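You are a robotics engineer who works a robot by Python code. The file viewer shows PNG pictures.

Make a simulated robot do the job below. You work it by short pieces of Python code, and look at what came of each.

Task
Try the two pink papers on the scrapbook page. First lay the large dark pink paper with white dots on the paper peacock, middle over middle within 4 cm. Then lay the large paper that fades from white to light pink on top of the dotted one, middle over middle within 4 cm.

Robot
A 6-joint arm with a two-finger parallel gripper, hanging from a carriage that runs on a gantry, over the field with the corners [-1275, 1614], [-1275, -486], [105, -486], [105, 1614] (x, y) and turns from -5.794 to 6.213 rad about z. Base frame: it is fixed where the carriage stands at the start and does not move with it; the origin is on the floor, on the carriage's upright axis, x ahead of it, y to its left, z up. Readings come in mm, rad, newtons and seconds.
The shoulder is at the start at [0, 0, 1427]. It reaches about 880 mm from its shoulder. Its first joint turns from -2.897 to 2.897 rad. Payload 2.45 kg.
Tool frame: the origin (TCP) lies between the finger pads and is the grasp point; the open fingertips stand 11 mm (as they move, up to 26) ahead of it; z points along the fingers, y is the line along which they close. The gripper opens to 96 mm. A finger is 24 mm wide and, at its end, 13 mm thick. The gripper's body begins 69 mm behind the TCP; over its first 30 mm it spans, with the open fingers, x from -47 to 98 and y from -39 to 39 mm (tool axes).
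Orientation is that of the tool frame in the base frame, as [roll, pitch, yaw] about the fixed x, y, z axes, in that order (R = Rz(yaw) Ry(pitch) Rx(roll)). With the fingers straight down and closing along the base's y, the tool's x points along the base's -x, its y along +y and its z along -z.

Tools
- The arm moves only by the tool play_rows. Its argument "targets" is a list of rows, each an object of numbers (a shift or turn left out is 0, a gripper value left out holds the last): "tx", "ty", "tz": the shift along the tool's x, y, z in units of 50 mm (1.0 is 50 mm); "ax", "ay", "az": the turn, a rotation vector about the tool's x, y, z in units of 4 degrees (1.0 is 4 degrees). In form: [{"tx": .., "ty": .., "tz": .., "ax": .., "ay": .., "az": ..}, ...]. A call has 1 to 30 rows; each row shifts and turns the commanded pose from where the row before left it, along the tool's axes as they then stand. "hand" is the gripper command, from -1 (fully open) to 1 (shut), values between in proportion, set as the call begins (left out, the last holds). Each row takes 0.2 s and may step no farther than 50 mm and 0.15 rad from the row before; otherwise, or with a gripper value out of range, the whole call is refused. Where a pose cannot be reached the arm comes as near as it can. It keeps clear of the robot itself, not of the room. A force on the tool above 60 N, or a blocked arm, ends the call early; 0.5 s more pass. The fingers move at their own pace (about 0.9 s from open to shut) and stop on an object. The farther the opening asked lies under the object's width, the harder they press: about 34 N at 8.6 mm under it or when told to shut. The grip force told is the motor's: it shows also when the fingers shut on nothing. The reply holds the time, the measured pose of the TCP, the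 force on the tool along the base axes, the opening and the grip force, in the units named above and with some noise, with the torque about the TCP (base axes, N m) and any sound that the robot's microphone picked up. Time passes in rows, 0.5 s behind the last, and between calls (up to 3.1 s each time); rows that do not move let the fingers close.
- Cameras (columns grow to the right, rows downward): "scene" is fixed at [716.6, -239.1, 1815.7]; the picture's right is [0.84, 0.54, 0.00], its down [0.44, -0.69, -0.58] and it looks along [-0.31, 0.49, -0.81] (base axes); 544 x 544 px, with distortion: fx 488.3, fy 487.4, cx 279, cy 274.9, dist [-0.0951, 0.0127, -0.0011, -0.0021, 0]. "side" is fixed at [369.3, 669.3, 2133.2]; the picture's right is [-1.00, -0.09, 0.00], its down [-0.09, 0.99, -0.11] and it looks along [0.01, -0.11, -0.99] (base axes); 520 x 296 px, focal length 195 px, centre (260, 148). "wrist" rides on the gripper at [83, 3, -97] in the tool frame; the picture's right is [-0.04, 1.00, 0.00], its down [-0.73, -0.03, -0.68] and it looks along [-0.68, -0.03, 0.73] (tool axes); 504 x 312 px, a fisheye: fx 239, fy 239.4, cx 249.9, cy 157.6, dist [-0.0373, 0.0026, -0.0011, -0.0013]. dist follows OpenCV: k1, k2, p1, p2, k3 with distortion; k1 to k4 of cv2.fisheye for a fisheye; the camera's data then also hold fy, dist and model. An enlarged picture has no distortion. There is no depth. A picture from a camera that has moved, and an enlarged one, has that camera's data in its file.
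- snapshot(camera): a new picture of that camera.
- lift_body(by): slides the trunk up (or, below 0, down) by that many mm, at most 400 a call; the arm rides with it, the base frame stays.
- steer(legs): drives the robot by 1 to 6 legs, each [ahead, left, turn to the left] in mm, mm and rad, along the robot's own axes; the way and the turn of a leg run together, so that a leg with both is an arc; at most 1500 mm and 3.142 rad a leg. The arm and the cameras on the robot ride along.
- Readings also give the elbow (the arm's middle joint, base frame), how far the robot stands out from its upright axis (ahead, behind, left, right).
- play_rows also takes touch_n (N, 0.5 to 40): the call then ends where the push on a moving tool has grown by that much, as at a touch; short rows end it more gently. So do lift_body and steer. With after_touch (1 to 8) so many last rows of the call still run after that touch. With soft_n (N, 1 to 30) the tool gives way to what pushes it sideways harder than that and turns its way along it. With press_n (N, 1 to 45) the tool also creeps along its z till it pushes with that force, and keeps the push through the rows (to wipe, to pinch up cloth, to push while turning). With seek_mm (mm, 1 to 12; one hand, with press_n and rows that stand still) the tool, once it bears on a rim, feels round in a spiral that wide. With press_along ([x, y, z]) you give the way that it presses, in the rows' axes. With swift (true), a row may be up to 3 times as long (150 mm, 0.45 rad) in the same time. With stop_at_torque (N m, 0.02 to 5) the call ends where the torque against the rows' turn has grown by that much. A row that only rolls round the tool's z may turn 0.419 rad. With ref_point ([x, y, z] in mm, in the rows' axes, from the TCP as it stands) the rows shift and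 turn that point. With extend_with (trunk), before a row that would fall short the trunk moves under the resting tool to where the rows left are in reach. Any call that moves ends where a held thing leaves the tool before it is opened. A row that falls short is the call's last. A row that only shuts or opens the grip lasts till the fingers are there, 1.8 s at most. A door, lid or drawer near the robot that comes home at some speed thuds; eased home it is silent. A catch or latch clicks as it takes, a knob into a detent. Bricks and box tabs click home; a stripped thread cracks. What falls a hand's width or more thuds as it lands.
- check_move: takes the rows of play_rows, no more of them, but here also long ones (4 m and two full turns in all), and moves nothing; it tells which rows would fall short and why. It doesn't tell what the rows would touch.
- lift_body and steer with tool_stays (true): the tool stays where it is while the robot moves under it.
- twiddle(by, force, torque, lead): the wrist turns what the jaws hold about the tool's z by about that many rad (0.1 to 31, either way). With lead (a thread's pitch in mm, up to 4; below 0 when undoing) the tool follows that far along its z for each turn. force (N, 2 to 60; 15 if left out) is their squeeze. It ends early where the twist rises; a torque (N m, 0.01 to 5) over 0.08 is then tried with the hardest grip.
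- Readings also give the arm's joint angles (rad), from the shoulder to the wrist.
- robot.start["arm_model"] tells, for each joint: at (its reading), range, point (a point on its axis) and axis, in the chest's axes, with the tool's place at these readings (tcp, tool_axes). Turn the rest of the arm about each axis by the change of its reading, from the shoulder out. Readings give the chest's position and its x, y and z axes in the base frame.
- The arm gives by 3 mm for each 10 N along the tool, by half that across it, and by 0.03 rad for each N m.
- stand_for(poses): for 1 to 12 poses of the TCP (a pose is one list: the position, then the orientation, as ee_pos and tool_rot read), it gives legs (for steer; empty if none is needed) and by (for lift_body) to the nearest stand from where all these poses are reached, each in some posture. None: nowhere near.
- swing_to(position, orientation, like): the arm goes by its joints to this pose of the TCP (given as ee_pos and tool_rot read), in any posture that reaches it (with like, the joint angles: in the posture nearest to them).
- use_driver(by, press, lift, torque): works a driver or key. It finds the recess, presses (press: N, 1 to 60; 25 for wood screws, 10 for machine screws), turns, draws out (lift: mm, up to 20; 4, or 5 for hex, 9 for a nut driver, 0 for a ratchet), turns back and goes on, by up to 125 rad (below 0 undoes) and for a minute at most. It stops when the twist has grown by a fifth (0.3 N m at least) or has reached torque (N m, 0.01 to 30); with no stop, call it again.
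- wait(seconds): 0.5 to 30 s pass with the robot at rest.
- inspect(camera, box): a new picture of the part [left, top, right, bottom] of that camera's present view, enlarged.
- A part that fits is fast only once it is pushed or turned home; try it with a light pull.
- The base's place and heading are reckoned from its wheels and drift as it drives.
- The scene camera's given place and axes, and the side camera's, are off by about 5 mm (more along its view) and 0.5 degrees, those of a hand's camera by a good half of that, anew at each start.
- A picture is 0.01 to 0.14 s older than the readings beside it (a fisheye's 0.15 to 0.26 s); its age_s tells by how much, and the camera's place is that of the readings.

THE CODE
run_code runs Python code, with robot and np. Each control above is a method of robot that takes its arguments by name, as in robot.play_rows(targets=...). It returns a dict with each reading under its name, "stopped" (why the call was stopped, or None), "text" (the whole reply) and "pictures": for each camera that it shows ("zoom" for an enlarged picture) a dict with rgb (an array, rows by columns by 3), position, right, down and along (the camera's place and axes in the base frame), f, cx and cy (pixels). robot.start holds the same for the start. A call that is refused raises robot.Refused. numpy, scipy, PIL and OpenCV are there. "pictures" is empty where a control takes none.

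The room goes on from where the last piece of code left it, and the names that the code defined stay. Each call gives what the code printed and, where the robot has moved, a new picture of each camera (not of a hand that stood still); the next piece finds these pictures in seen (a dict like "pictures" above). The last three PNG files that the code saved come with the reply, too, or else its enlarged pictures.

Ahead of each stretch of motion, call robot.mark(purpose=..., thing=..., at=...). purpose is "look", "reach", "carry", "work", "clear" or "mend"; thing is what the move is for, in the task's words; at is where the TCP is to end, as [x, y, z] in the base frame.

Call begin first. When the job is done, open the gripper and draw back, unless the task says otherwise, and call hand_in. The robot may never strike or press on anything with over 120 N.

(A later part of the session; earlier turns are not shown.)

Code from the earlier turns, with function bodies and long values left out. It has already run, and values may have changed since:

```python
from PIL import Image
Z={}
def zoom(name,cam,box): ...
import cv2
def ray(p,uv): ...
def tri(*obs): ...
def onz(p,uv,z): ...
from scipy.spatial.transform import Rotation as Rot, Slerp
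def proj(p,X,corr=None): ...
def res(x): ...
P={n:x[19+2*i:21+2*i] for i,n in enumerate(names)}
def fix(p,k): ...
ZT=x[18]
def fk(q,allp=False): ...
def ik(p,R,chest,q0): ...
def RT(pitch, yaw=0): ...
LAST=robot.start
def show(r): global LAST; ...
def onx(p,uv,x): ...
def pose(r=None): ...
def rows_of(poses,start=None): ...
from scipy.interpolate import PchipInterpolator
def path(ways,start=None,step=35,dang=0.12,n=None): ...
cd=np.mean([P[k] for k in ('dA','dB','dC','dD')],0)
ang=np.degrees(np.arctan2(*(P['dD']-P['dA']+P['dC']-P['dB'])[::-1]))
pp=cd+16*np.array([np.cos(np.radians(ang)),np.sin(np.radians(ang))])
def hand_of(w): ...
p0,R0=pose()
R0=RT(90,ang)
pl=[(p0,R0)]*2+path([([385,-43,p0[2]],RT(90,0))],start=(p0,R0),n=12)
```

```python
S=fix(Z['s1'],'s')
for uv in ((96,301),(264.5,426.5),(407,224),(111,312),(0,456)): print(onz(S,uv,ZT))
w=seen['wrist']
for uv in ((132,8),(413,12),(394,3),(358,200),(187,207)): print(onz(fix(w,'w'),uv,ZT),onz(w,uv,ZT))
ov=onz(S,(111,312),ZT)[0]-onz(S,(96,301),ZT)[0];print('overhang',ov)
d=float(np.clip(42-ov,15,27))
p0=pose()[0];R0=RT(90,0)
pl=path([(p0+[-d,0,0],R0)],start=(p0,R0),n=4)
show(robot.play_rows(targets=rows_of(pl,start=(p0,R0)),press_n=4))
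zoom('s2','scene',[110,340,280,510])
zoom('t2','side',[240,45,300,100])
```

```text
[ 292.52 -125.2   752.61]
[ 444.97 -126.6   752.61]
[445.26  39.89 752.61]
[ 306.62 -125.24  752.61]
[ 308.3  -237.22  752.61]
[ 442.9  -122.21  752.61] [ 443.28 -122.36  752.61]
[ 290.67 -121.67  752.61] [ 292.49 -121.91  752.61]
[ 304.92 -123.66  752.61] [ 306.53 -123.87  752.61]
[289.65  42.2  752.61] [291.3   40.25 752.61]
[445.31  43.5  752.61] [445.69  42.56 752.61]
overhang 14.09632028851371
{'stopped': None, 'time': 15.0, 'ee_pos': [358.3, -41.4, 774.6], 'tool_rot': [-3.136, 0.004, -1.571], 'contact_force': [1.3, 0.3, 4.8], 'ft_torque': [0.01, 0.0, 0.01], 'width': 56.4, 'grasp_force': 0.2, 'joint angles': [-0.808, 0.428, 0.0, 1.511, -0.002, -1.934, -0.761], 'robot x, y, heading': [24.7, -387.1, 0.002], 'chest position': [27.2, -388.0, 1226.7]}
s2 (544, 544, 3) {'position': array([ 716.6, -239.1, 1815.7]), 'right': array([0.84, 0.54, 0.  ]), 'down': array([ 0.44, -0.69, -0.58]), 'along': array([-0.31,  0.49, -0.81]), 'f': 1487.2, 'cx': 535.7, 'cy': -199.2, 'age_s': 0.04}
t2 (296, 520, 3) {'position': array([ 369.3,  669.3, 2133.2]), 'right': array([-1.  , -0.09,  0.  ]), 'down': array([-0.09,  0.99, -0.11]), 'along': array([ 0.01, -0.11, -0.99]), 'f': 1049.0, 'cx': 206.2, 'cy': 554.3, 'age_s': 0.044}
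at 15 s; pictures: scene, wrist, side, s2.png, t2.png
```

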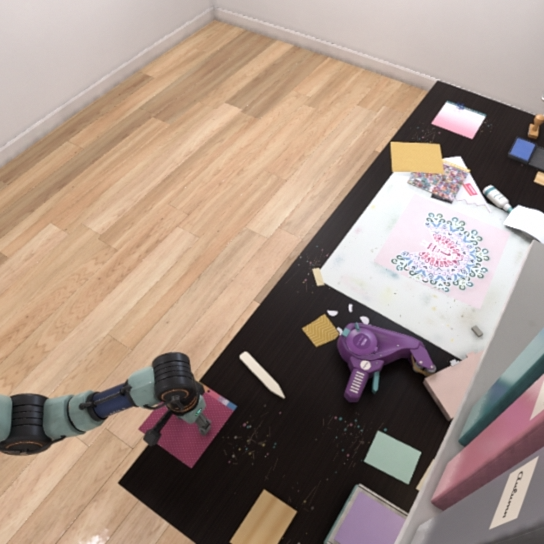

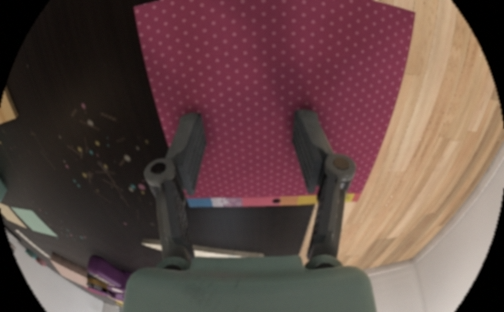

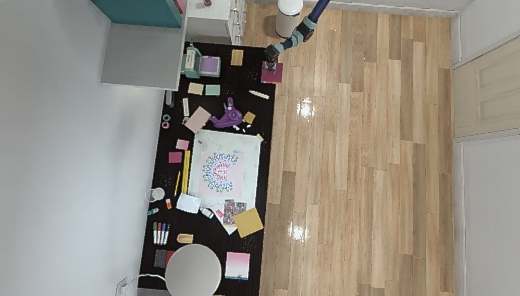

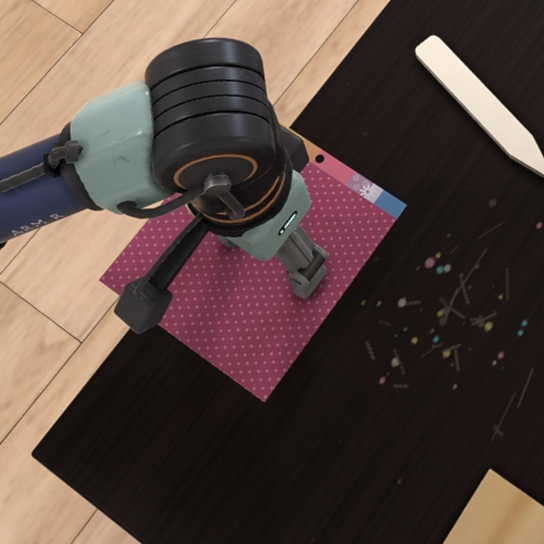

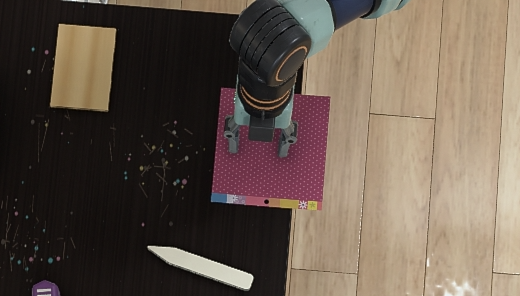

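```python
robot.mark(purpose='reach',thing='large dark pink paper with white dots',at=[268,-41,753])
p0=pose()[0];p0[2]-=1.2
CMD=(p0,RT(90,0))
def go(ways,hand=None,n=None,step=35,dang=0.12,still=0,check=True,**kw):
    global CMD
    pl=path(ways,start=CMD,n=n,step=step,dang=dang) if ways else [CMD]
    pl=pl+[pl[-1]]*still
    rows=rows_of(pl,start=CMD)
    if check:
        t=robot.check_move(targets=rows)['text']
        if 'every row is in reach' not in t: print(t);raise RuntimeError('not in reach')
    if hand is not None: kw['hand']=hand
    r=show(robot.play_rows(targets=rows,**kw))
    CMD=pose(r) if r['stopped'] else pl[-1]
    return r
y=-41
go([([354,y,793],RT(87)),([315,y,816],RT(67)),([255,y,806],RT(40)),([224,y,772],RT(13)),([226,y,753],RT(0))])
zoom('w3','wrist',[150,20,350,220])
zoom('s3','scene',[90,340,260,510])
```

```text
{'stopped': None, 'time': 18.3, 'ee_pos': [222.6, -42.6, 750.5], 'tool_rot': [-1.567, -0.004, -1.577], 'contact_force': [0.4, 0.5, -0.2], 'ft_torque': [-0.02, 0.02, -0.02], 'width': 55.9, 'grasp_force': 0.2, 'joint angles': [-1.644, 0.093, 0.0, 1.166, -1.55, -1.646, 0.309], 'robot x, y, heading': [24.7, -387.1, 0.002], 'chest position': [26.9, -388.2, 1226.7]}
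w3 (504, 504, 3) {'position': array([ 126.6, -125.3,  748.9]), 'right': array([ 0.  ,  0.04, -1.  ]), 'down': array([-0.68,  0.74,  0.02]), 'along': array([0.74, 0.68, 0.03]), 'f': 483.4, 'cx': 251.6, 'cy': 355.5, 'age_s': 0.192}
s3 (544, 544, 3) {'position': array([ 716.6, -239.1, 1815.7]), 'right': array([0.84, 0.54, 0.  ]), 'down': array([ 0.44, -0.69, -0.58]), 'along': array([-0.31,  0.49, -0.81]), 'f': 1481.4, 'cx': 597.6, 'cy': -198.4, 'age_s': 0.047}
at 18 s; pictures: scene, wrist, side, w3.png, s3.png
```

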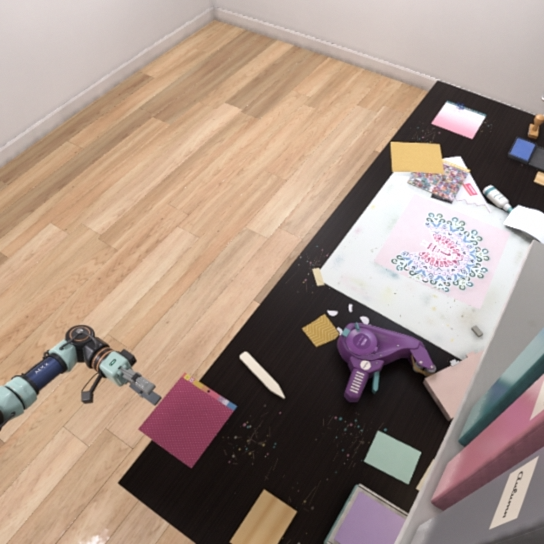

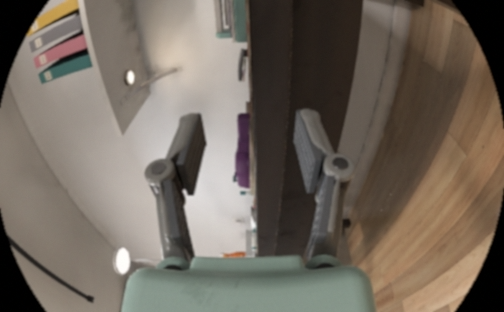

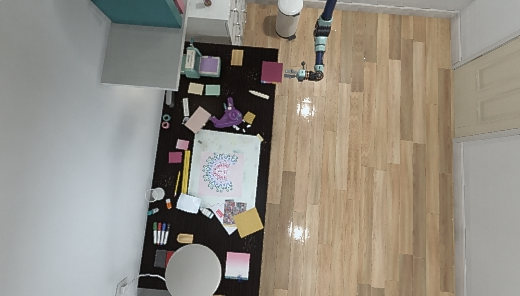

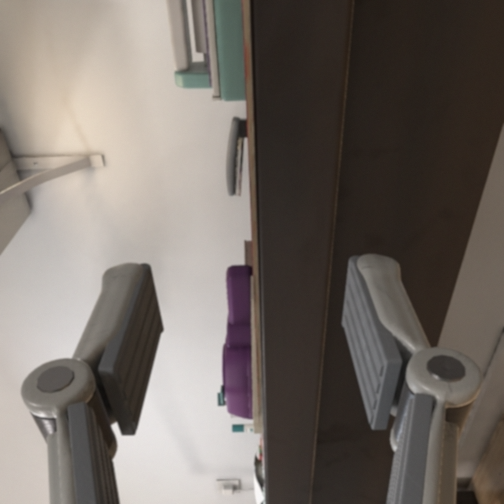

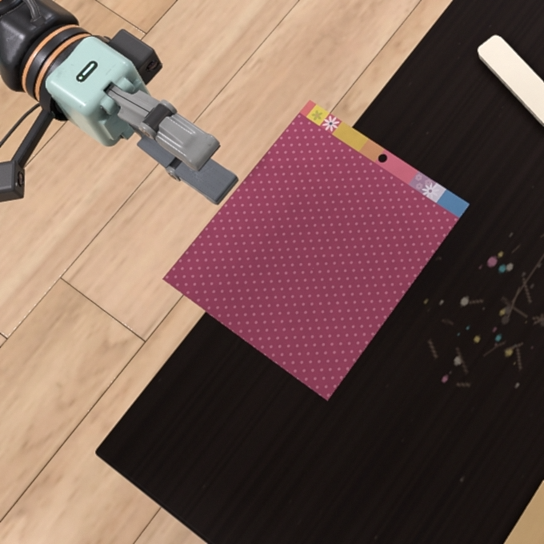

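```python
r=robot.snapshot(camera='wrist');print(r['text'])
zoom('w4','wrist',[215,90,285,160])
S=fix(Z['s3'],'s')
for uv in ((163,278),(310,99),(470,204),(328.5,400.5),(206,313)): print(onz(S,uv,ZT))
for W in (Z['w3'],fix(Z['w3'],'w')):
    print(onx(W,(252,300),266),onx(W,(259,300),307),onx(W,(329,300),307))
```

```text
taken
w4 (504, 504, 3) {'position': array([ 126.6, -125.3,  748.9]), 'right': array([ 0.  ,  0.04, -1.  ]), 'down': array([-0.68,  0.74,  0.02]), 'along': array([0.74, 0.68, 0.03]), 'f': 1654.8, 'cx': 250.9, 'cy': 486.3, 'age_s': 0.192}
[ 265.06 -124.95  752.61]
[265.35  39.89 752.61]
[418.08  39.15 752.61]
[ 417.95 -125.96  752.61]
[ 307.69 -126.89  752.61]
[266.   -24.28 752.95] [307.     5.54 750.93] [307.     6.63 718.92]
[266.   -23.93 753.26] [307.     5.87 751.04] [307.     7.03 718.97]
at 18 s; pictures: w4.png
```

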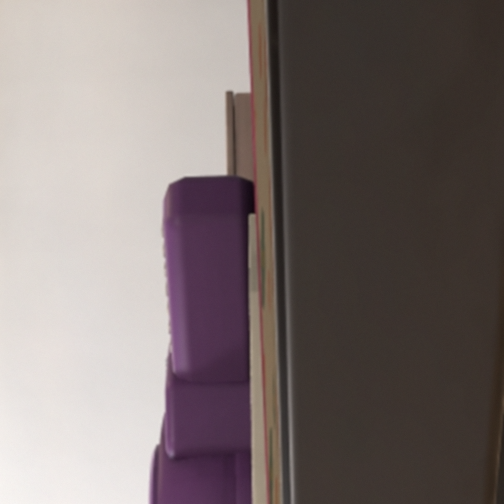

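```python
CMD=pose()
go([([267,-42.5,753],RT(0))],hand=hand_of(24),n=4)
p=pose()[0]
assert abs(p[2]-753)<2.2 and p[0]<274,p
go([],hand=1,check=False)
zoom('w5','wrist',[170,40,330,200])
zoom('s4','scene',[90,340,260,510])
```

```text
{'stopped': None, 'time': 19.7, 'ee_pos': [269.2, -44.0, 754.6], 'tool_rot': [-1.57, 0.005, -1.569], 'contact_force': [-0.4, 0.3, -0.6], 'ft_torque': [-0.02, 0.04, 0.0], 'width': 23.9, 'grasp_force': 0.1, 'joint angles': [-1.513, 0.08, 0.0, 1.196, -1.588, -1.513, 0.3], 'robot x, y, heading': [24.7, -387.1, 0.002], 'chest position': [26.9, -388.3, 1226.7]}
{'stopped': None, 'time': 20.8, 'ee_pos': [269.2, -43.9, 754.6], 'tool_rot': [-1.57, 0.005, -1.567], 'contact_force': [-0.5, -1.5, -0.6], 'ft_torque': [-0.02, 0.01, -0.02], 'width': 1.5, 'grasp_force': 34.1, 'joint angles': [-1.513, 0.08, 0.0, 1.196, -1.588, -1.513, 0.3], 'robot x, y, heading': [24.7, -387.1, 0.002], 'chest position': [26.9, -388.2, 1226.7]}
w5 (504, 504, 3) {'position': array([ 170.9, -126.5,  750.8]), 'right': array([ 0.  ,  0.04, -1.  ]), 'down': array([-0.68,  0.73,  0.03]), 'along': array([0.73, 0.68, 0.03]), 'f': 650.7, 'cx': 251.4, 'cy': 375.8, 'age_s': 0.175}
s4 (544, 544, 3) {'position': array([ 716.6, -239.1, 1815.7]), 'right': array([0.84, 0.54, 0.  ]), 'down': array([ 0.44, -0.69, -0.58]), 'along': array([-0.31,  0.49, -0.81]), 'f': 1481.4, 'cx': 597.6, 'cy': -198.4, 'age_s': 0.031}
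at 21 s; pictures: scene, wrist, side, w5.png, s4.png
```

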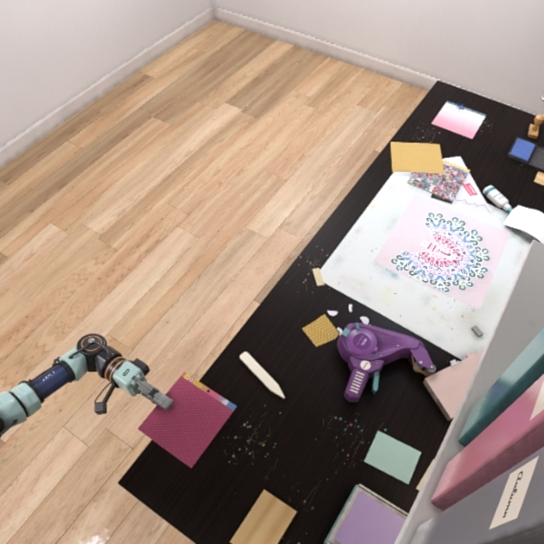

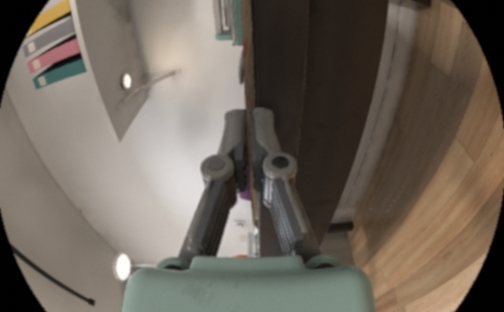

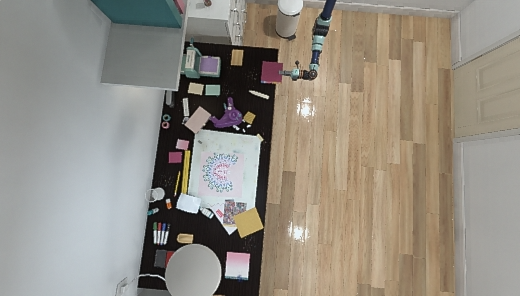

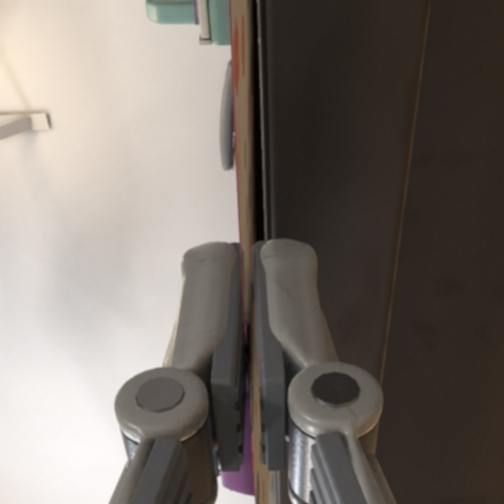

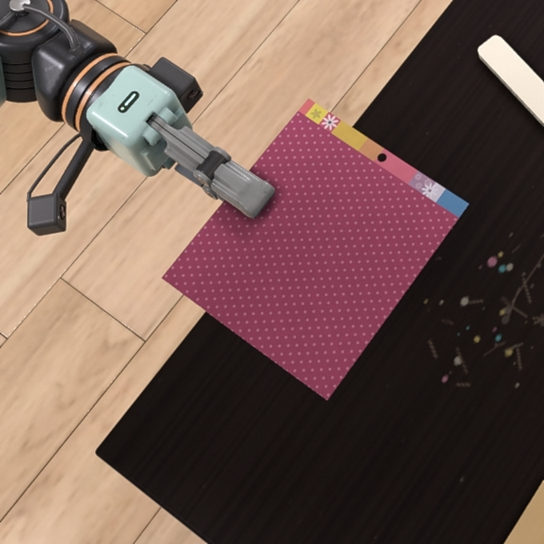

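```python
def ortho(p,x0,x1,y0,y1,z,s=2):
    xs=np.arange(x0,x1,1/s);ys=np.arange(y1,y0,-1/s)
    X,Y=np.meshgrid(xs,ys);Pw=np.stack([X,Y,np.full_like(X,z)],-1)-np.array(p['position'])
    c=Pw@np.array([p['right'],p['down'],p['along']]).T
    u=p['cx']+p['f']*c[...,0]/c[...,2];v=p['cy']+p['f']*c[...,1]/c[...,2]
    return cv2.remap(p['rgb'],(u-.5).astype('f4'),(v-.5).astype('f4'),cv2.INTER_CUBIC)
def grid(im,x0,x1,y0,y1,s=2,st=50):
    im=im.copy()
    for x in range(int(np.ceil(x0/st)*st),x1,st):
        cv2.line(im,(int((x-x0)*s),0),(int((x-x0)*s),im.shape[0]),(0,160,0),1);cv2.putText(im,str(x),(int((x-x0)*s)+2,12),0,.4,(255,0,0),1)
    for y in range(int(np.ceil(y0/st)*st),y1,st):
        cv2.line(im,(0,int((y1-y)*s)),(im.shape[1],int((y1-y)*s)),(0,160,0),1);cv2.putText(im,str(y),(2,int((y1-y)*s)-2),0,.4,(255,0,0),1)
    return im
B=(460,820,550,910)
Image.fromarray(grid(ortho(fix(Z['s_pea'],'s'),*B,758),*B)).save('o1.png')
Image.fromarray(grid(ortho(fix(Z['t_pea'],'t'),*B,758),*B)).save('o2.png')
```

```text
at 21 s; pictures: o1.png, o2.png
```

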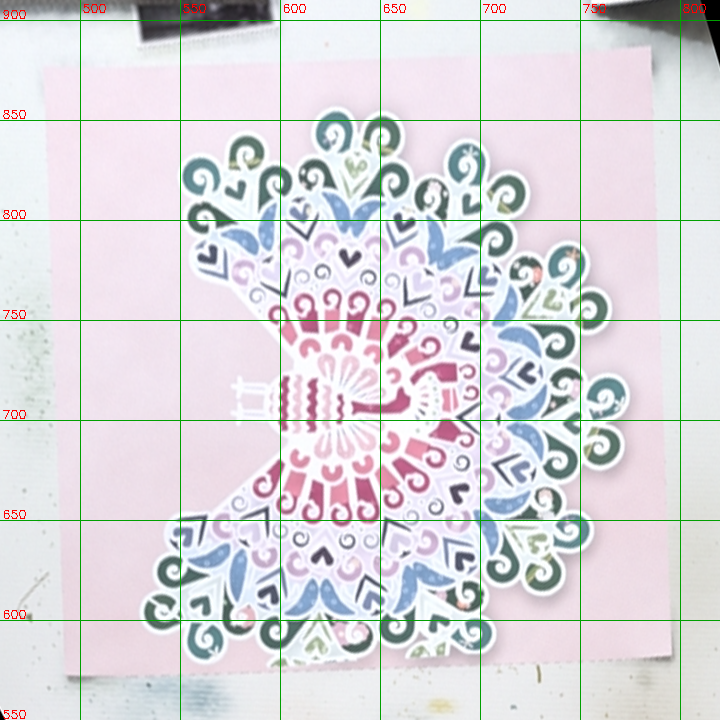

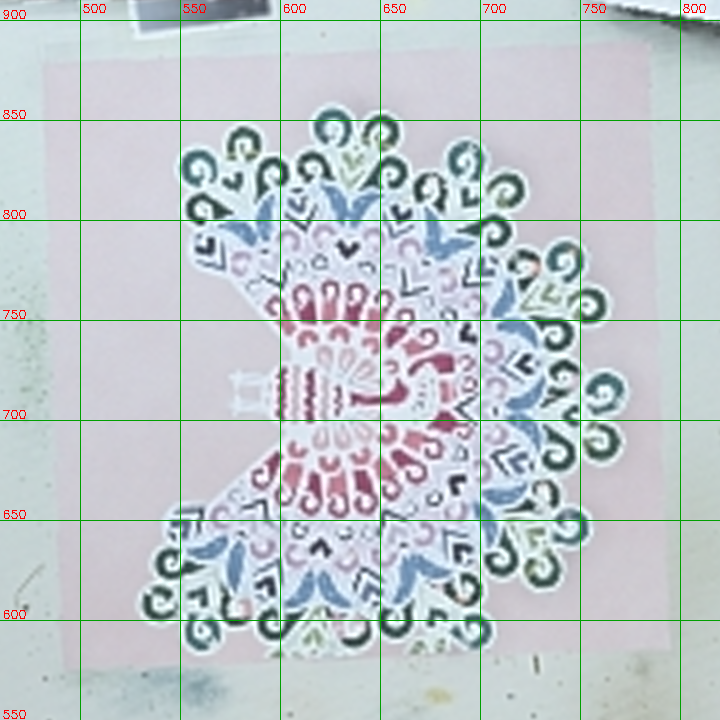

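```python
robot.mark(purpose='carry',thing='large dark pink paper with white dots',at=[582,716,798])
go([([268,-42.5,780],RT(0)),([290,-42.5,832],RT(0))],n=4)
def steer(legs):
    global CMD
    a=pose()[0];r=show(robot.steer(legs=legs));CMD=(CMD[0]+pose()[0]-a,CMD[1]);return r
steer([[0,759,0]])
zoom('s5','scene',[290,150,520,380])
zoom('t5','side',[185,125,345,220])
zoom('w6','wrist',[200,0,420,220])
```

```text
{'stopped': None, 'time': 22.1, 'ee_pos': [291.8, -43.2, 833.2], 'tool_rot': [-1.57, 0.005, -1.569], 'contact_force': [0.5, 0.0, 0.6], 'ft_torque': [-0.02, 0.01, 0.02], 'width': 1.5, 'grasp_force': 34.0, 'joint angles': [-1.445, 0.021, 0.0, 1.534, -1.573, -1.442, 0.019], 'robot x, y, heading': [24.7, -387.1, 0.002], 'chest position': [26.9, -388.2, 1226.7]}
{'stopped': None, 'time': 26.2, 'ee_pos': [291.1, 704.3, 832.1], 'tool_rot': [-1.57, 0.005, -1.569], 'contact_force': [-0.1, 0.1, 0.4], 'ft_torque': [0.03, -0.01, 0.04], 'width': 1.5, 'grasp_force': 33.7, 'joint angles': [-1.445, 0.021, 0.0, 1.532, -1.573, -1.442, 0.021], 'robot x, y, heading': [27.6, 363.7, 0.004], 'chest position': [27.5, 359.0, 1227.8]}
s5 (544, 544, 3) {'position': array([ 716.6, -239.1, 1815.7]), 'right': array([0.84, 0.54, 0.  ]), 'down': array([ 0.44, -0.69, -0.58]), 'along': array([-0.31,  0.49, -0.81]), 'f': 1115.1, 'cx': -25.3, 'cy': 294.9, 'age_s': 0.032}
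t5 (296, 520, 3) {'position': array([ 369.3,  669.3, 2133.2]), 'right': array([-1.  , -0.09,  0.  ]), 'down': array([-0.09,  0.99, -0.11]), 'along': array([ 0.01, -0.11, -0.99]), 'f': 607.3, 'cx': 244.4, 'cy': 71.7, 'age_s': 0.036}
w6 (504, 504, 3) {'position': array([195.9, 621.4, 829. ]), 'right': array([ 0.  ,  0.04, -1.  ]), 'down': array([-0.68,  0.73,  0.03]), 'along': array([0.73, 0.68, 0.03]), 'f': 355.3, 'cx': 90.9, 'cy': 383.1, 'age_s': 0.176}
at 26 s; pictures: scene, wrist, side, s5.png, t5.png, w6.png
```

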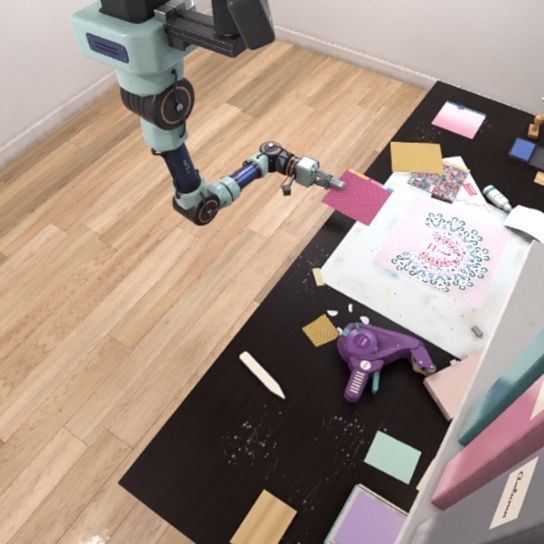

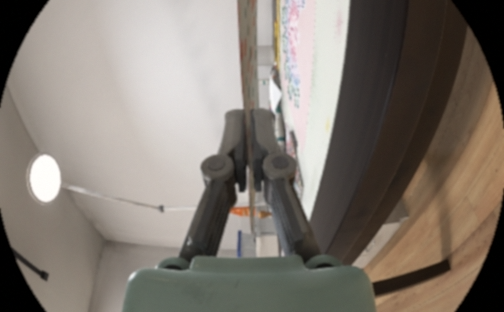

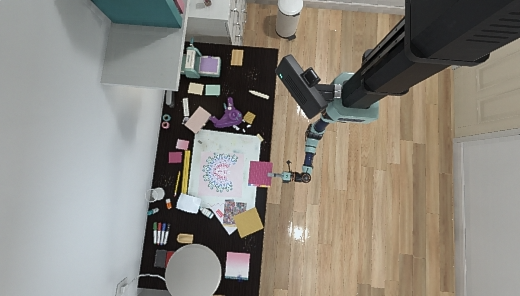

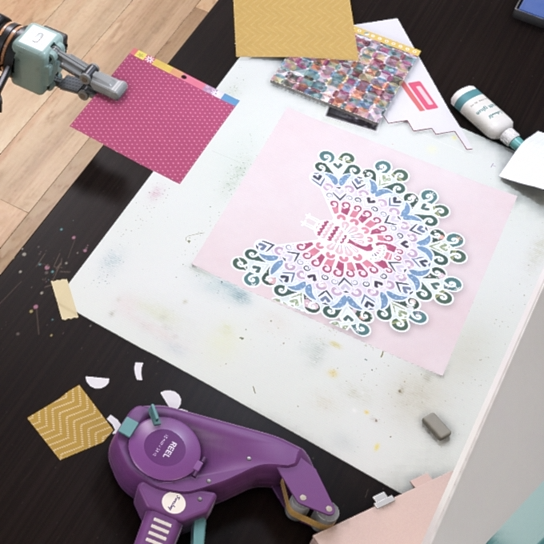

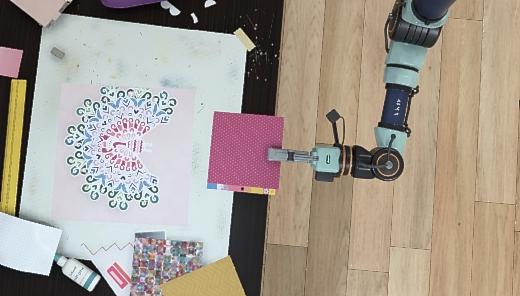

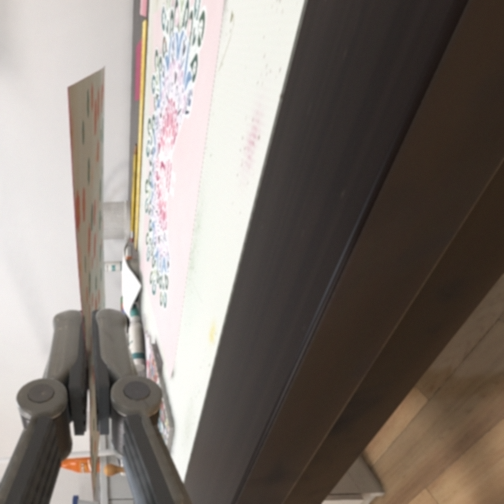

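```python
S=fix(Z['s5'],'s');T=fix(Z['t5'],'t')
a=np.array([onz(S,uv,833) for uv in ((69,125),(134.5,48),(239,99),(180,183.5))]);print(a,a.mean(0))
b=np.array([onz(T,uv,833) for uv in ((284,117),(279,195),(206,189.5),(214,111))]);print(b,b.mean(0))
W=fix(Z['w6'],'w')
print('page edge',onx(W,(224,0),488),onx(W,(200,200),484))
print('desk edge',onx(W,(465,0),307.5),onx(W,(300,320),307.5))
m=[onz(S,uv,755) for uv in ((70,285),(140,187),(228,70))];print('mat edge',m)
print(onx(W,(305,0),m[1][0]),onx(W,(230,290),m[1][0]))
print('far corner',onx(W,(104,67),439))
```

```text
[[287.69 625.32 833.  ]
 [289.67 789.95 833.  ]
 [442.47 778.04 833.  ]
 [444.08 613.62 833.  ]] [365.98 701.73 833.  ]
[[290.51 622.84 833.  ]
 [288.44 787.06 833.  ]
 [442.6  788.55 833.  ]
 [440.48 622.58 833.  ]] [365.51 705.26 833.  ]
page edge [488.   603.25 753.36] [484.   706.02 750.6 ]
desk edge [307.5  616.78 748.83] [307.5  697.28 755.37]
mat edge [array([385.57, 469.1 , 755.  ]), array([382.84, 649.15, 755.  ]), array([384.15, 902.11, 755.  ])]
[382.84 611.09 751.79] [382.84 725.7  753.02]
far corner [439.   627.39 822.65]
at 26 s; pictures: none, as the robot has not moved
```

```python
r=robot.inspect(camera='wrist',box=[210,0,290,50]);p=r['pictures']['zoom'];Z['w7']=p;Image.fromarray(p['rgb']).save('w7.png')
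Image.fromarray(Z['w6']['rgb'][40:140,40:140]).resize((700,700),Image.BICUBIC).save('w6c.png')
for ua,ub in (((69,125),(284,117)),((134.5,48),(279,195)),((239,99),(206,189.5)),((180,183.5),(214,111))): print(tri((S,ua),(T,ub)))
print(onx(W,(68,87),288))
zoom('s6','scene',[310,155,400,235])
```

```text
(array([289.94, 622.65, 836.32]), [0.8, 0.8])
(array([289.6 , 787.25, 835.22]), [1.1, 1.1])
(array([441.43, 788.81, 823.36]), [1.8, 1.8])
(array([441.17, 622.26, 823.02]), [0.2, 0.2])
[288.   626.53 834.46]
s6 (544, 544, 3) {'position': array([ 716.6, -239.1, 1815.7]), 'right': array([0.84, 0.54, 0.  ]), 'down': array([ 0.44, -0.69, -0.58]), 'along': array([-0.31,  0.49, -0.81]), 'f': 2900.4, 'cx': -184.4, 'cy': 751.9, 'age_s': 0.032}
at 26 s; pictures: w7.png, w6c.png, s6.png
```

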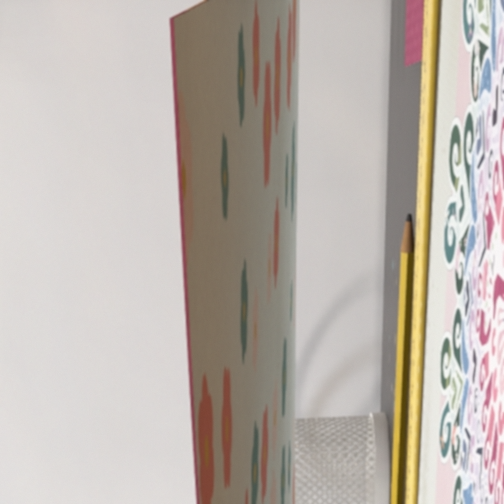

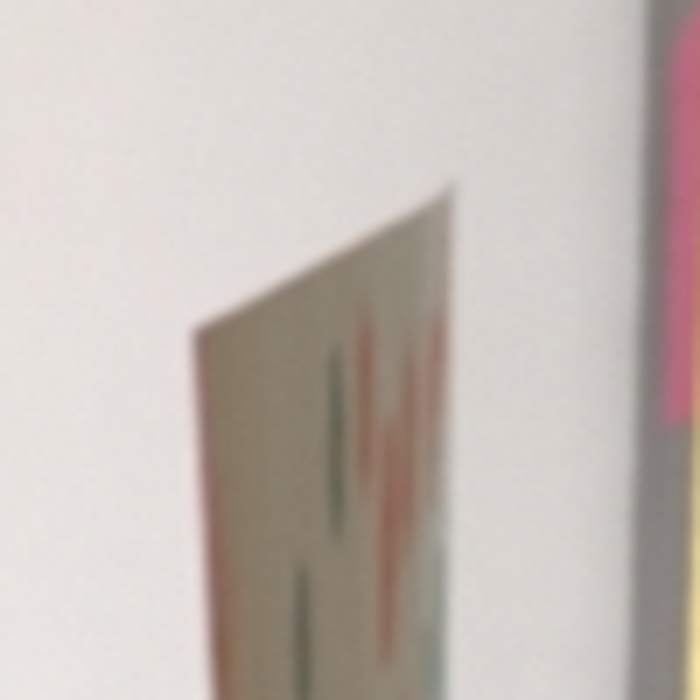

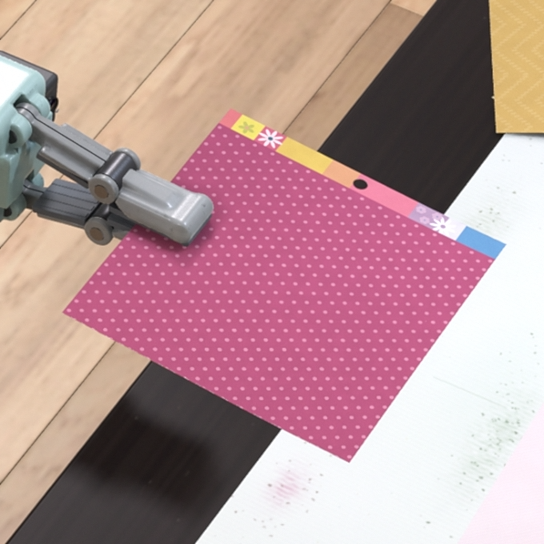

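```python
go([([450,709,836],RT(8,1)),([568,712,823],RT(15,2)),([582,712.5,800],RT(15,2))],n=12)
zoom('s7','scene',[360,170,520,330])
zoom('t7','side',[180,130,300,220])
zoom('w8','wrist',[200,0,420,220])
```

```text
{'stopped': None, 'time': 29.3, 'ee_pos': [585.4, 714.1, 800.8], 'tool_rot': [-1.833, 0.006, -1.531], 'contact_force': [-0.4, 0.4, 0.9], 'ft_torque': [-0.02, -0.03, 0.0], 'width': 1.5, 'grasp_force': 34.2, 'joint angles': [-0.787, 0.457, 0.0, 1.009, -1.297, -0.75, -0.122], 'robot x, y, heading': [27.6, 364.1, 0.004], 'chest position': [26.8, 360.6, 1227.2]}
s7 (544, 544, 3) {'position': array([ 716.6, -239.1, 1815.7]), 'right': array([0.84, 0.54, 0.  ]), 'down': array([ 0.44, -0.69, -0.58]), 'along': array([-0.31,  0.49, -0.81]), 'f': 1586.9, 'cx': -264.4, 'cy': 355.2, 'age_s': 0.032}
t7 (296, 520, 3) {'position': array([ 369.3,  669.3, 2133.2]), 'right': array([-1.  , -0.09,  0.  ]), 'down': array([-0.09,  0.99, -0.11]), 'along': array([ 0.01, -0.11, -0.99]), 'f': 641.1, 'cx': 325.8, 'cy': 59.2, 'age_s': 0.037}
w8 (504, 504, 3) {'position': array([494.2, 626.2, 821.7]), 'right': array([-0.26,  0.04, -0.96]), 'down': array([-0.68,  0.71,  0.21]), 'along': array([ 0.69,  0.71, -0.16]), 'f': 355.3, 'cx': 90.9, 'cy': 383.1, 'age_s': 0.177}
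at 29 s; pictures: scene, wrist, side, s7.png, t7.png, w8.png
```

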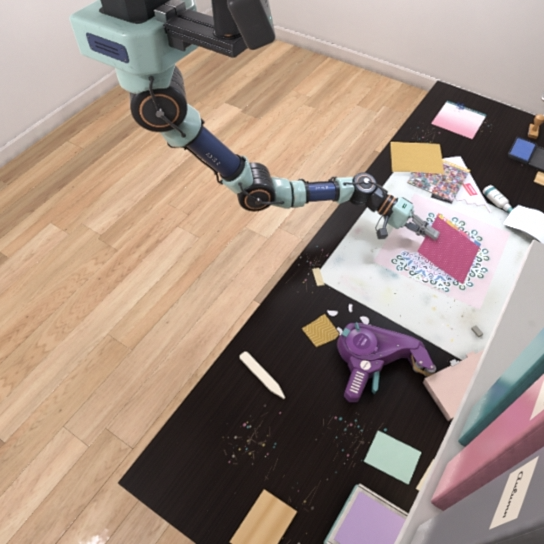

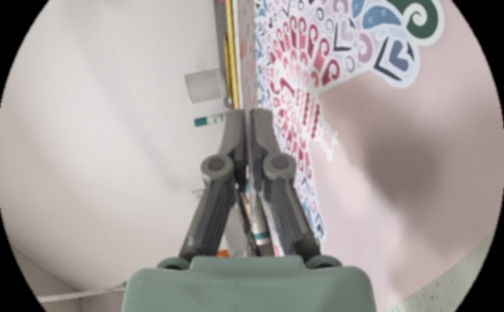

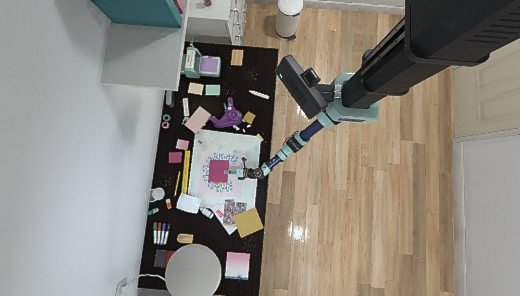

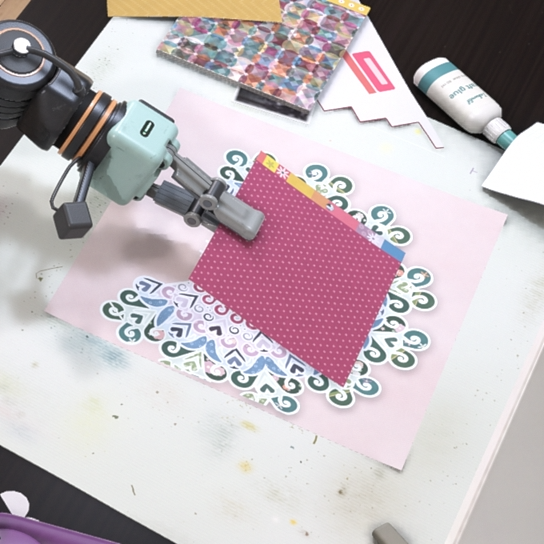

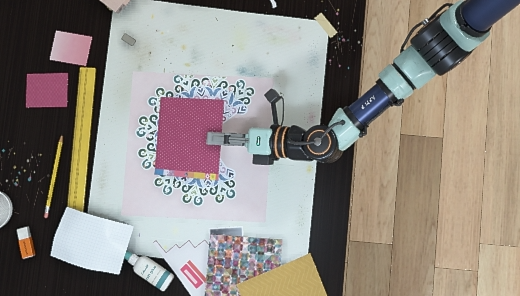

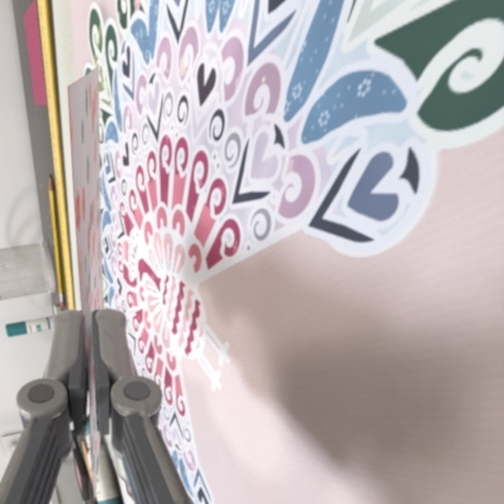

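```python
S=fix(Z['s7'],'s');T=fix(Z['t7'],'t')
for ua,ub in (((189,278),(224,99)),((262,151),(218,180)),((408,253),(155,175)),((342,389),(161,97))): print(tri((S,ua),(T,ub)))
robot.mark(purpose='clear',thing='large dark pink paper with white dots',at=[548,711,806])
go([],hand=hand_of(32),check=False)
go([([590,712.8,801],RT(47,2)),([565,712,801],RT(52,2)),([548,711.4,806],RT(55,2))],step=9,dang=0.11)
zoom('s8','scene',[360,170,520,330])
zoom('w9','wrist',[140,0,360,220])
```

```text
(array([585.93, 630.1 , 805.13]), [0.0, 0.0])
(array([581.97, 795.62, 803.63]), [0.2, 0.2])
(array([725.36, 801.39, 753.9 ]), [1.4, 1.4])
(array([729.73, 635.5 , 753.03]), [0.1, 0.1])
{'stopped': None, 'time': 30.1, 'ee_pos': [585.7, 713.8, 800.9], 'tool_rot': [-1.832, 0.008, -1.534], 'contact_force': [0.7, -1.0, -0.8], 'ft_torque': [0.0, 0.01, 0.01], 'width': 32.0, 'grasp_force': 0.1, 'joint angles': [-0.787, 0.457, 0.0, 1.011, -1.297, -0.75, -0.122], 'robot x, y, heading': [27.6, 364.1, 0.004], 'chest position': [26.8, 360.6, 1227.2]}
{'stopped': None, 'time': 32.6, 'ee_pos': [549.7, 711.9, 807.7], 'tool_rot': [-2.526, 0.005, -1.531], 'contact_force': [0.3, 0.4, -0.1], 'ft_torque': [0.0, -0.01, -0.01], 'width': 32.0, 'grasp_force': 0.0, 'joint angles': [-0.721, 0.571, 0.0, 1.248, -0.379, -1.332, -0.89], 'robot x, y, heading': [27.6, 364.1, 0.004], 'chest position': [26.8, 360.5, 1227.2]}
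s8 (544, 544, 3) {'position': array([ 716.6, -239.1, 1815.7]), 'right': array([0.84, 0.54, 0.  ]), 'down': array([ 0.44, -0.69, -0.58]), 'along': array([-0.31,  0.49, -0.81]), 'f': 1586.9, 'cx': -264.4, 'cy': 355.2, 'age_s': 0.05}
w9 (504, 504, 3) {'position': array([495. , 626.9, 883. ]), 'right': array([-0.82,  0.01, -0.58]), 'down': array([-0.4 ,  0.72,  0.57]), 'along': array([ 0.42,  0.7 , -0.58]), 'f': 407.4, 'cx': 251.5, 'cy': 372.5, 'age_s': 0.194}
at 33 s; pictures: scene, wrist, side, s8.png, w9.png
```

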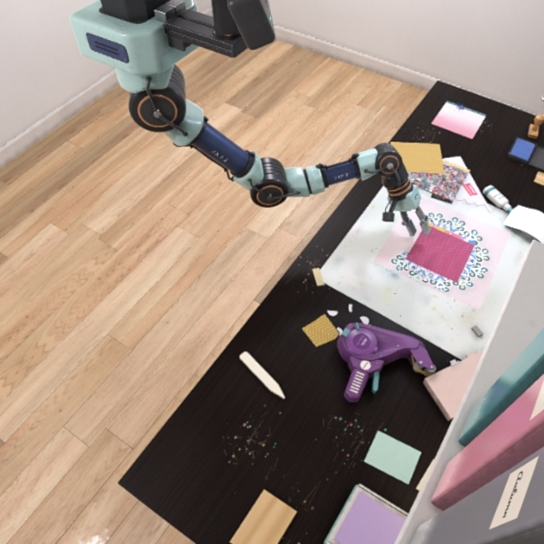

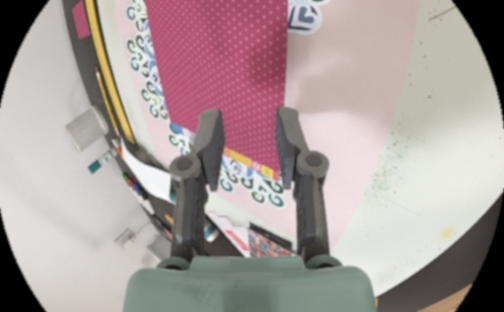

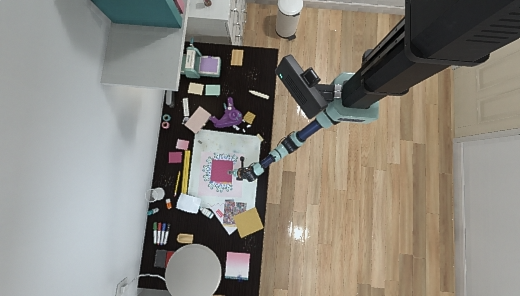

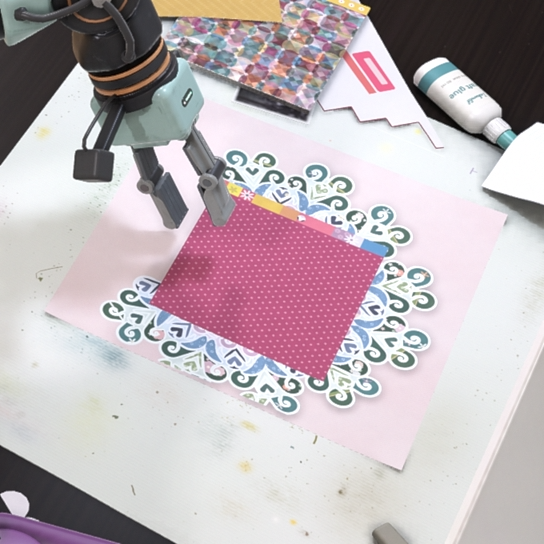

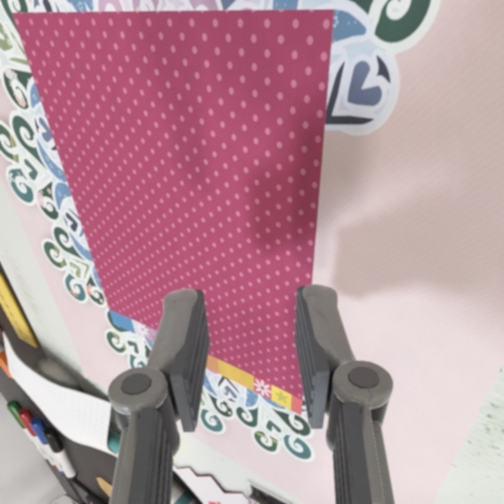

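```python
S=fix(Z['s8'],'s')
a=np.array([onz(S,uv,756) for uv in ((149,304),(323,380),(390,246))]);print(a,(a[0]+a[2])/2)
DOT=(a[0]+a[2])/2
W=fix(Z['w9'],'w');b=np.array([onz(W,uv,756) for uv in ((334,9),(13,14),(112,326),(301,413))]);print(b,b.mean(0))
cf=np.mean([P[k] for k in ('fA','fB','fC','fD')],0);print(cf)
# lamp shade: overhead view and the wrist view taken at the page
w6full=dict(robot.start['pictures']['wrist']);w6full.update({k:Z['w6'][k] for k in ('position','right','down','along')})
print('lamp',tri((w6full,(45,178)),(robot.start['pictures']['side'],(193,272))))
for chest in ([27,960,1227],):
    q=np.array(LAST['joint angles'])
    for p,R in [([484,1326,850],RT(90)),([484,1326,775],RT(90)),([358,1326,775],RT(90)),([354,1326,793],RT(87)),([315,1326,816],RT(67)),([224,1326,753],RT(0))]:
        q,e=ik(np.array(p,float),R,np.array(chest,float),q);print(p,q,round(e,1))
zoom('s9','scene',[380,90,500,210])
```

```text
[[562.61 628.43 756.  ]
 [713.54 633.18 756.  ]
 [711.01 799.24 756.  ]] [636.81 713.84 756.  ]
[[558.24 633.5  756.  ]
 [705.49 637.39 756.  ]
 [704.6  800.13 756.  ]
 [554.54 792.66 756.  ]] [630.72 715.92 756.  ]
[ 467.35 1326.64]
lamp (array([ 544.31, 1002.52, 1497.84]), [3.0, 3.0])
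[484, 1326, 850] [-0.68  0.83  0.    1.06  0.   -1.88 -0.9 ] 0.0
[484, 1326, 775] [-0.68  0.8   0.    0.86  0.   -1.66 -0.9 ] 0.0
[358, 1326, 775] [-0.84  0.48  0.    1.44  0.   -1.91 -0.74] 0.0
[354, 1326, 793] [-0.86  0.46  0.    1.52 -0.04 -1.95 -0.73] 0.0
[315, 1326, 816] [-1.07  0.29  0.    1.81 -0.37 -1.88 -0.65] 0.0
[224, 1326, 753] [-1.64  0.15  0.    1.1  -1.55 -1.63  0.32] 0.0
s9 (544, 544, 3) {'position': array([ 716.6, -239.1, 1815.7]), 'right': array([0.84, 0.54, 0.  ]), 'down': array([ 0.44, -0.69, -0.58]), 'along': array([-0.31,  0.49, -0.81]), 'f': 2080.2, 'cx': -433.6, 'cy': 819.7, 'age_s': 0.05}
at 33 s; pictures: s9.png
```

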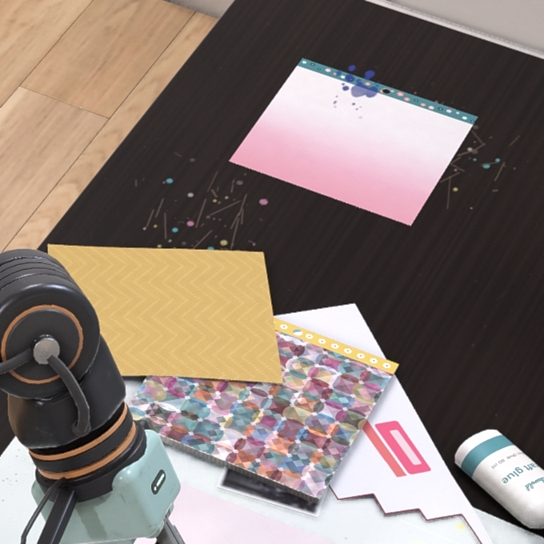

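```python
S=fix(Z['s9'],'s');T=fix(Z['t_all2'],'t')
hs=[tri((S,ua),(T,ub)) for ua,ub in (((47,244),(373,152)),((263,252),(326,173)),((282,382),(308,128)))];print(hs)
assert max(h[0][2] for h in hs)<790
robot.mark(purpose='reach',thing='large paper that fades from white to light pink',at=[484,1327,774])
go([([520,711,828],RT(70,1.5)),([483,711,838],RT(90,0.5))],hand=hand_of(56))
steer([[0,1327-pose()[0][1],0]])
zoom('w10','wrist',[130,0,370,240])
zoom('s10','scene',[400,30,530,160])
```

```text
[(array([ 313.67, 1067.6 ,  753.96]), [0.8, 0.8]), (array([ 459.35, 1143.84,  758.16]), [0.4, 0.4]), (array([ 528.67, 1008.5 ,  762.3 ]), [0.9, 0.9])]
{'stopped': None, 'time': 34.3, 'ee_pos': [485.7, 712.6, 838.4], 'tool_rot': [3.14, 0.004, -1.557], 'contact_force': [0.3, 0.6, -0.4], 'ft_torque': [0.01, -0.02, 0.01], 'width': 55.7, 'grasp_force': 0.1, 'joint angles': [-0.654, 0.787, 0.0, 1.091, 0.005, -1.878, -0.932], 'robot x, y, heading': [27.6, 364.1, 0.004], 'chest position': [26.8, 360.5, 1227.2]}
{'stopped': None, 'time': 37.6, 'ee_pos': [481.5, 1325.4, 839.8], 'tool_rot': [3.138, 0.003, -1.55], 'contact_force': [0.2, 0.8, -0.6], 'ft_torque': [-0.04, -0.02, -0.01], 'width': 55.7, 'grasp_force': 0.0, 'joint angles': [-0.654, 0.787, 0.0, 1.091, 0.003, -1.878, -0.932], 'robot x, y, heading': [24.6, 970.9, 0.003], 'chest position': [25.0, 970.1, 1227.2]}
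w10 (504, 504, 3) {'position': array([ 481.1, 1240.8,  936.4]), 'right': array([-1.  ,  0.02,  0.  ]), 'down': array([0.01, 0.73, 0.68]), 'along': array([ 0.01,  0.68, -0.73]), 'f': 364.9, 'cx': 251.6, 'cy': 343.8, 'age_s': 0.192}
s10 (544, 544, 3) {'position': array([ 716.6, -239.1, 1815.7]), 'right': array([0.84, 0.54, 0.  ]), 'down': array([ 0.44, -0.69, -0.58]), 'along': array([-0.31,  0.49, -0.81]), 'f': 1861.8, 'cx': -467.5, 'cy': 986.3, 'age_s': 0.047}
at 38 s; pictures: scene, wrist, side, w10.png, s10.png
```

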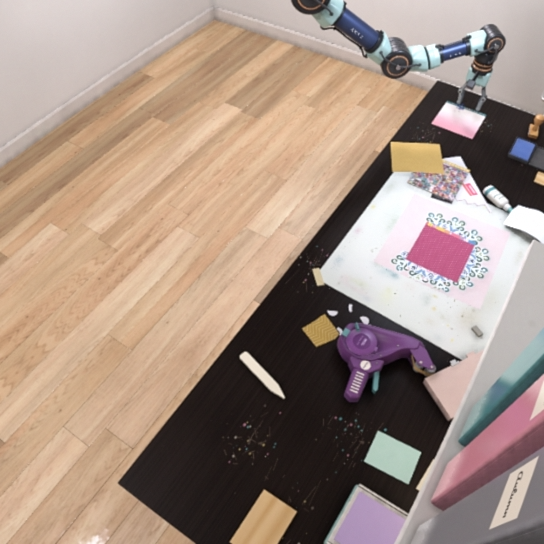

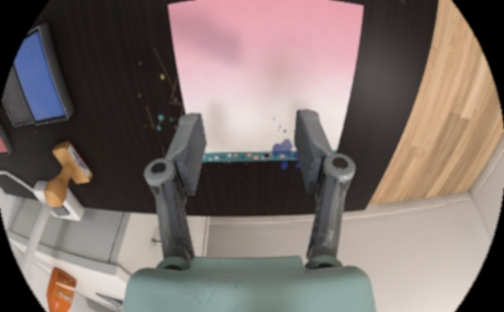

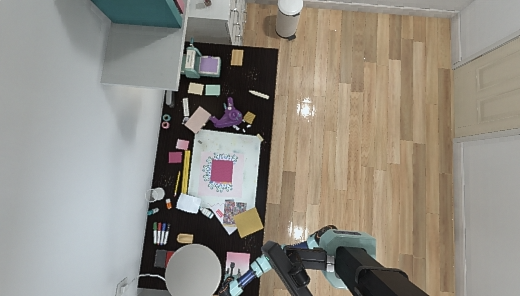

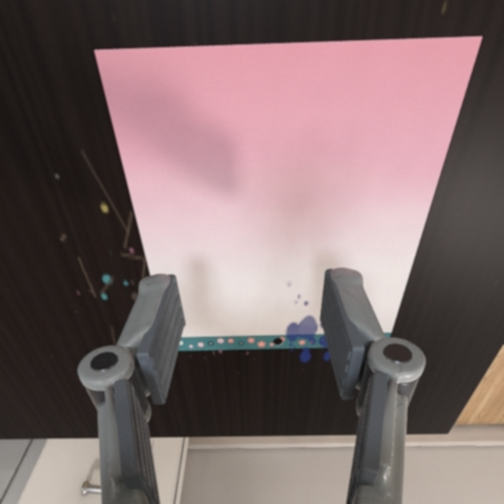

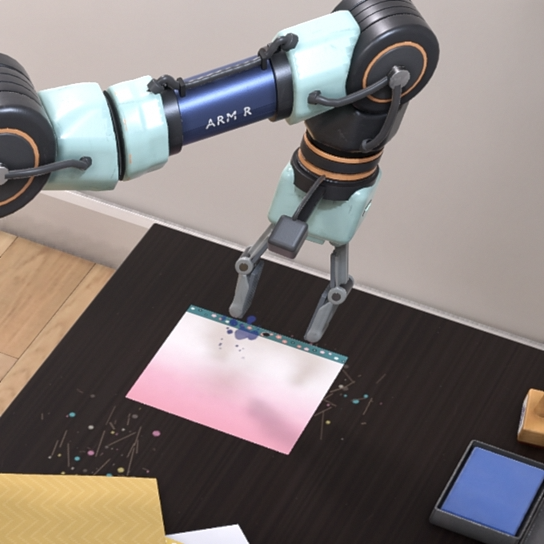

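```python
for W in (Z['w10'],fix(Z['w10'],'w')):
    print([onz(W,uv,753) for uv in ((95,50),(483,36),(391,333),(450,433),(503,347))])
w=seen['wrist']
for W in (w,fix(w,'w')): print([onz(W,uv,752) for uv in ((439,3),(424,75),(400,150),(366,208))])
```

```text
[array([ 542.53, 1252.86,  753.  ]), array([ 392.01, 1251.1 ,  753.  ]), array([ 390.36, 1403.03,  753.  ]), array([ 309.06, 1522.58,  753.  ]), array([ 309.62, 1417.3 ,  753.  ])]
[array([ 541.74, 1252.98,  753.  ]), array([ 390.29, 1251.31,  753.  ]), array([ 388.76, 1404.28,  753.  ]), array([ 306.71, 1525.06,  753.  ]), array([ 307.14, 1419.02,  753.  ])]
[array([ 309.19, 1224.14,  752.  ]), array([ 309.18, 1303.49,  752.  ]), array([ 303.02, 1402.86,  752.  ]), array([ 309.85, 1519.09,  752.  ])]
[array([ 306.45, 1224.14,  752.  ]), array([ 306.54, 1304.24,  752.  ]), array([ 300.44, 1404.48,  752.  ]), array([ 307.51, 1521.53,  752.  ])]
at 38 s; pictures: none, as the robot has not moved
```

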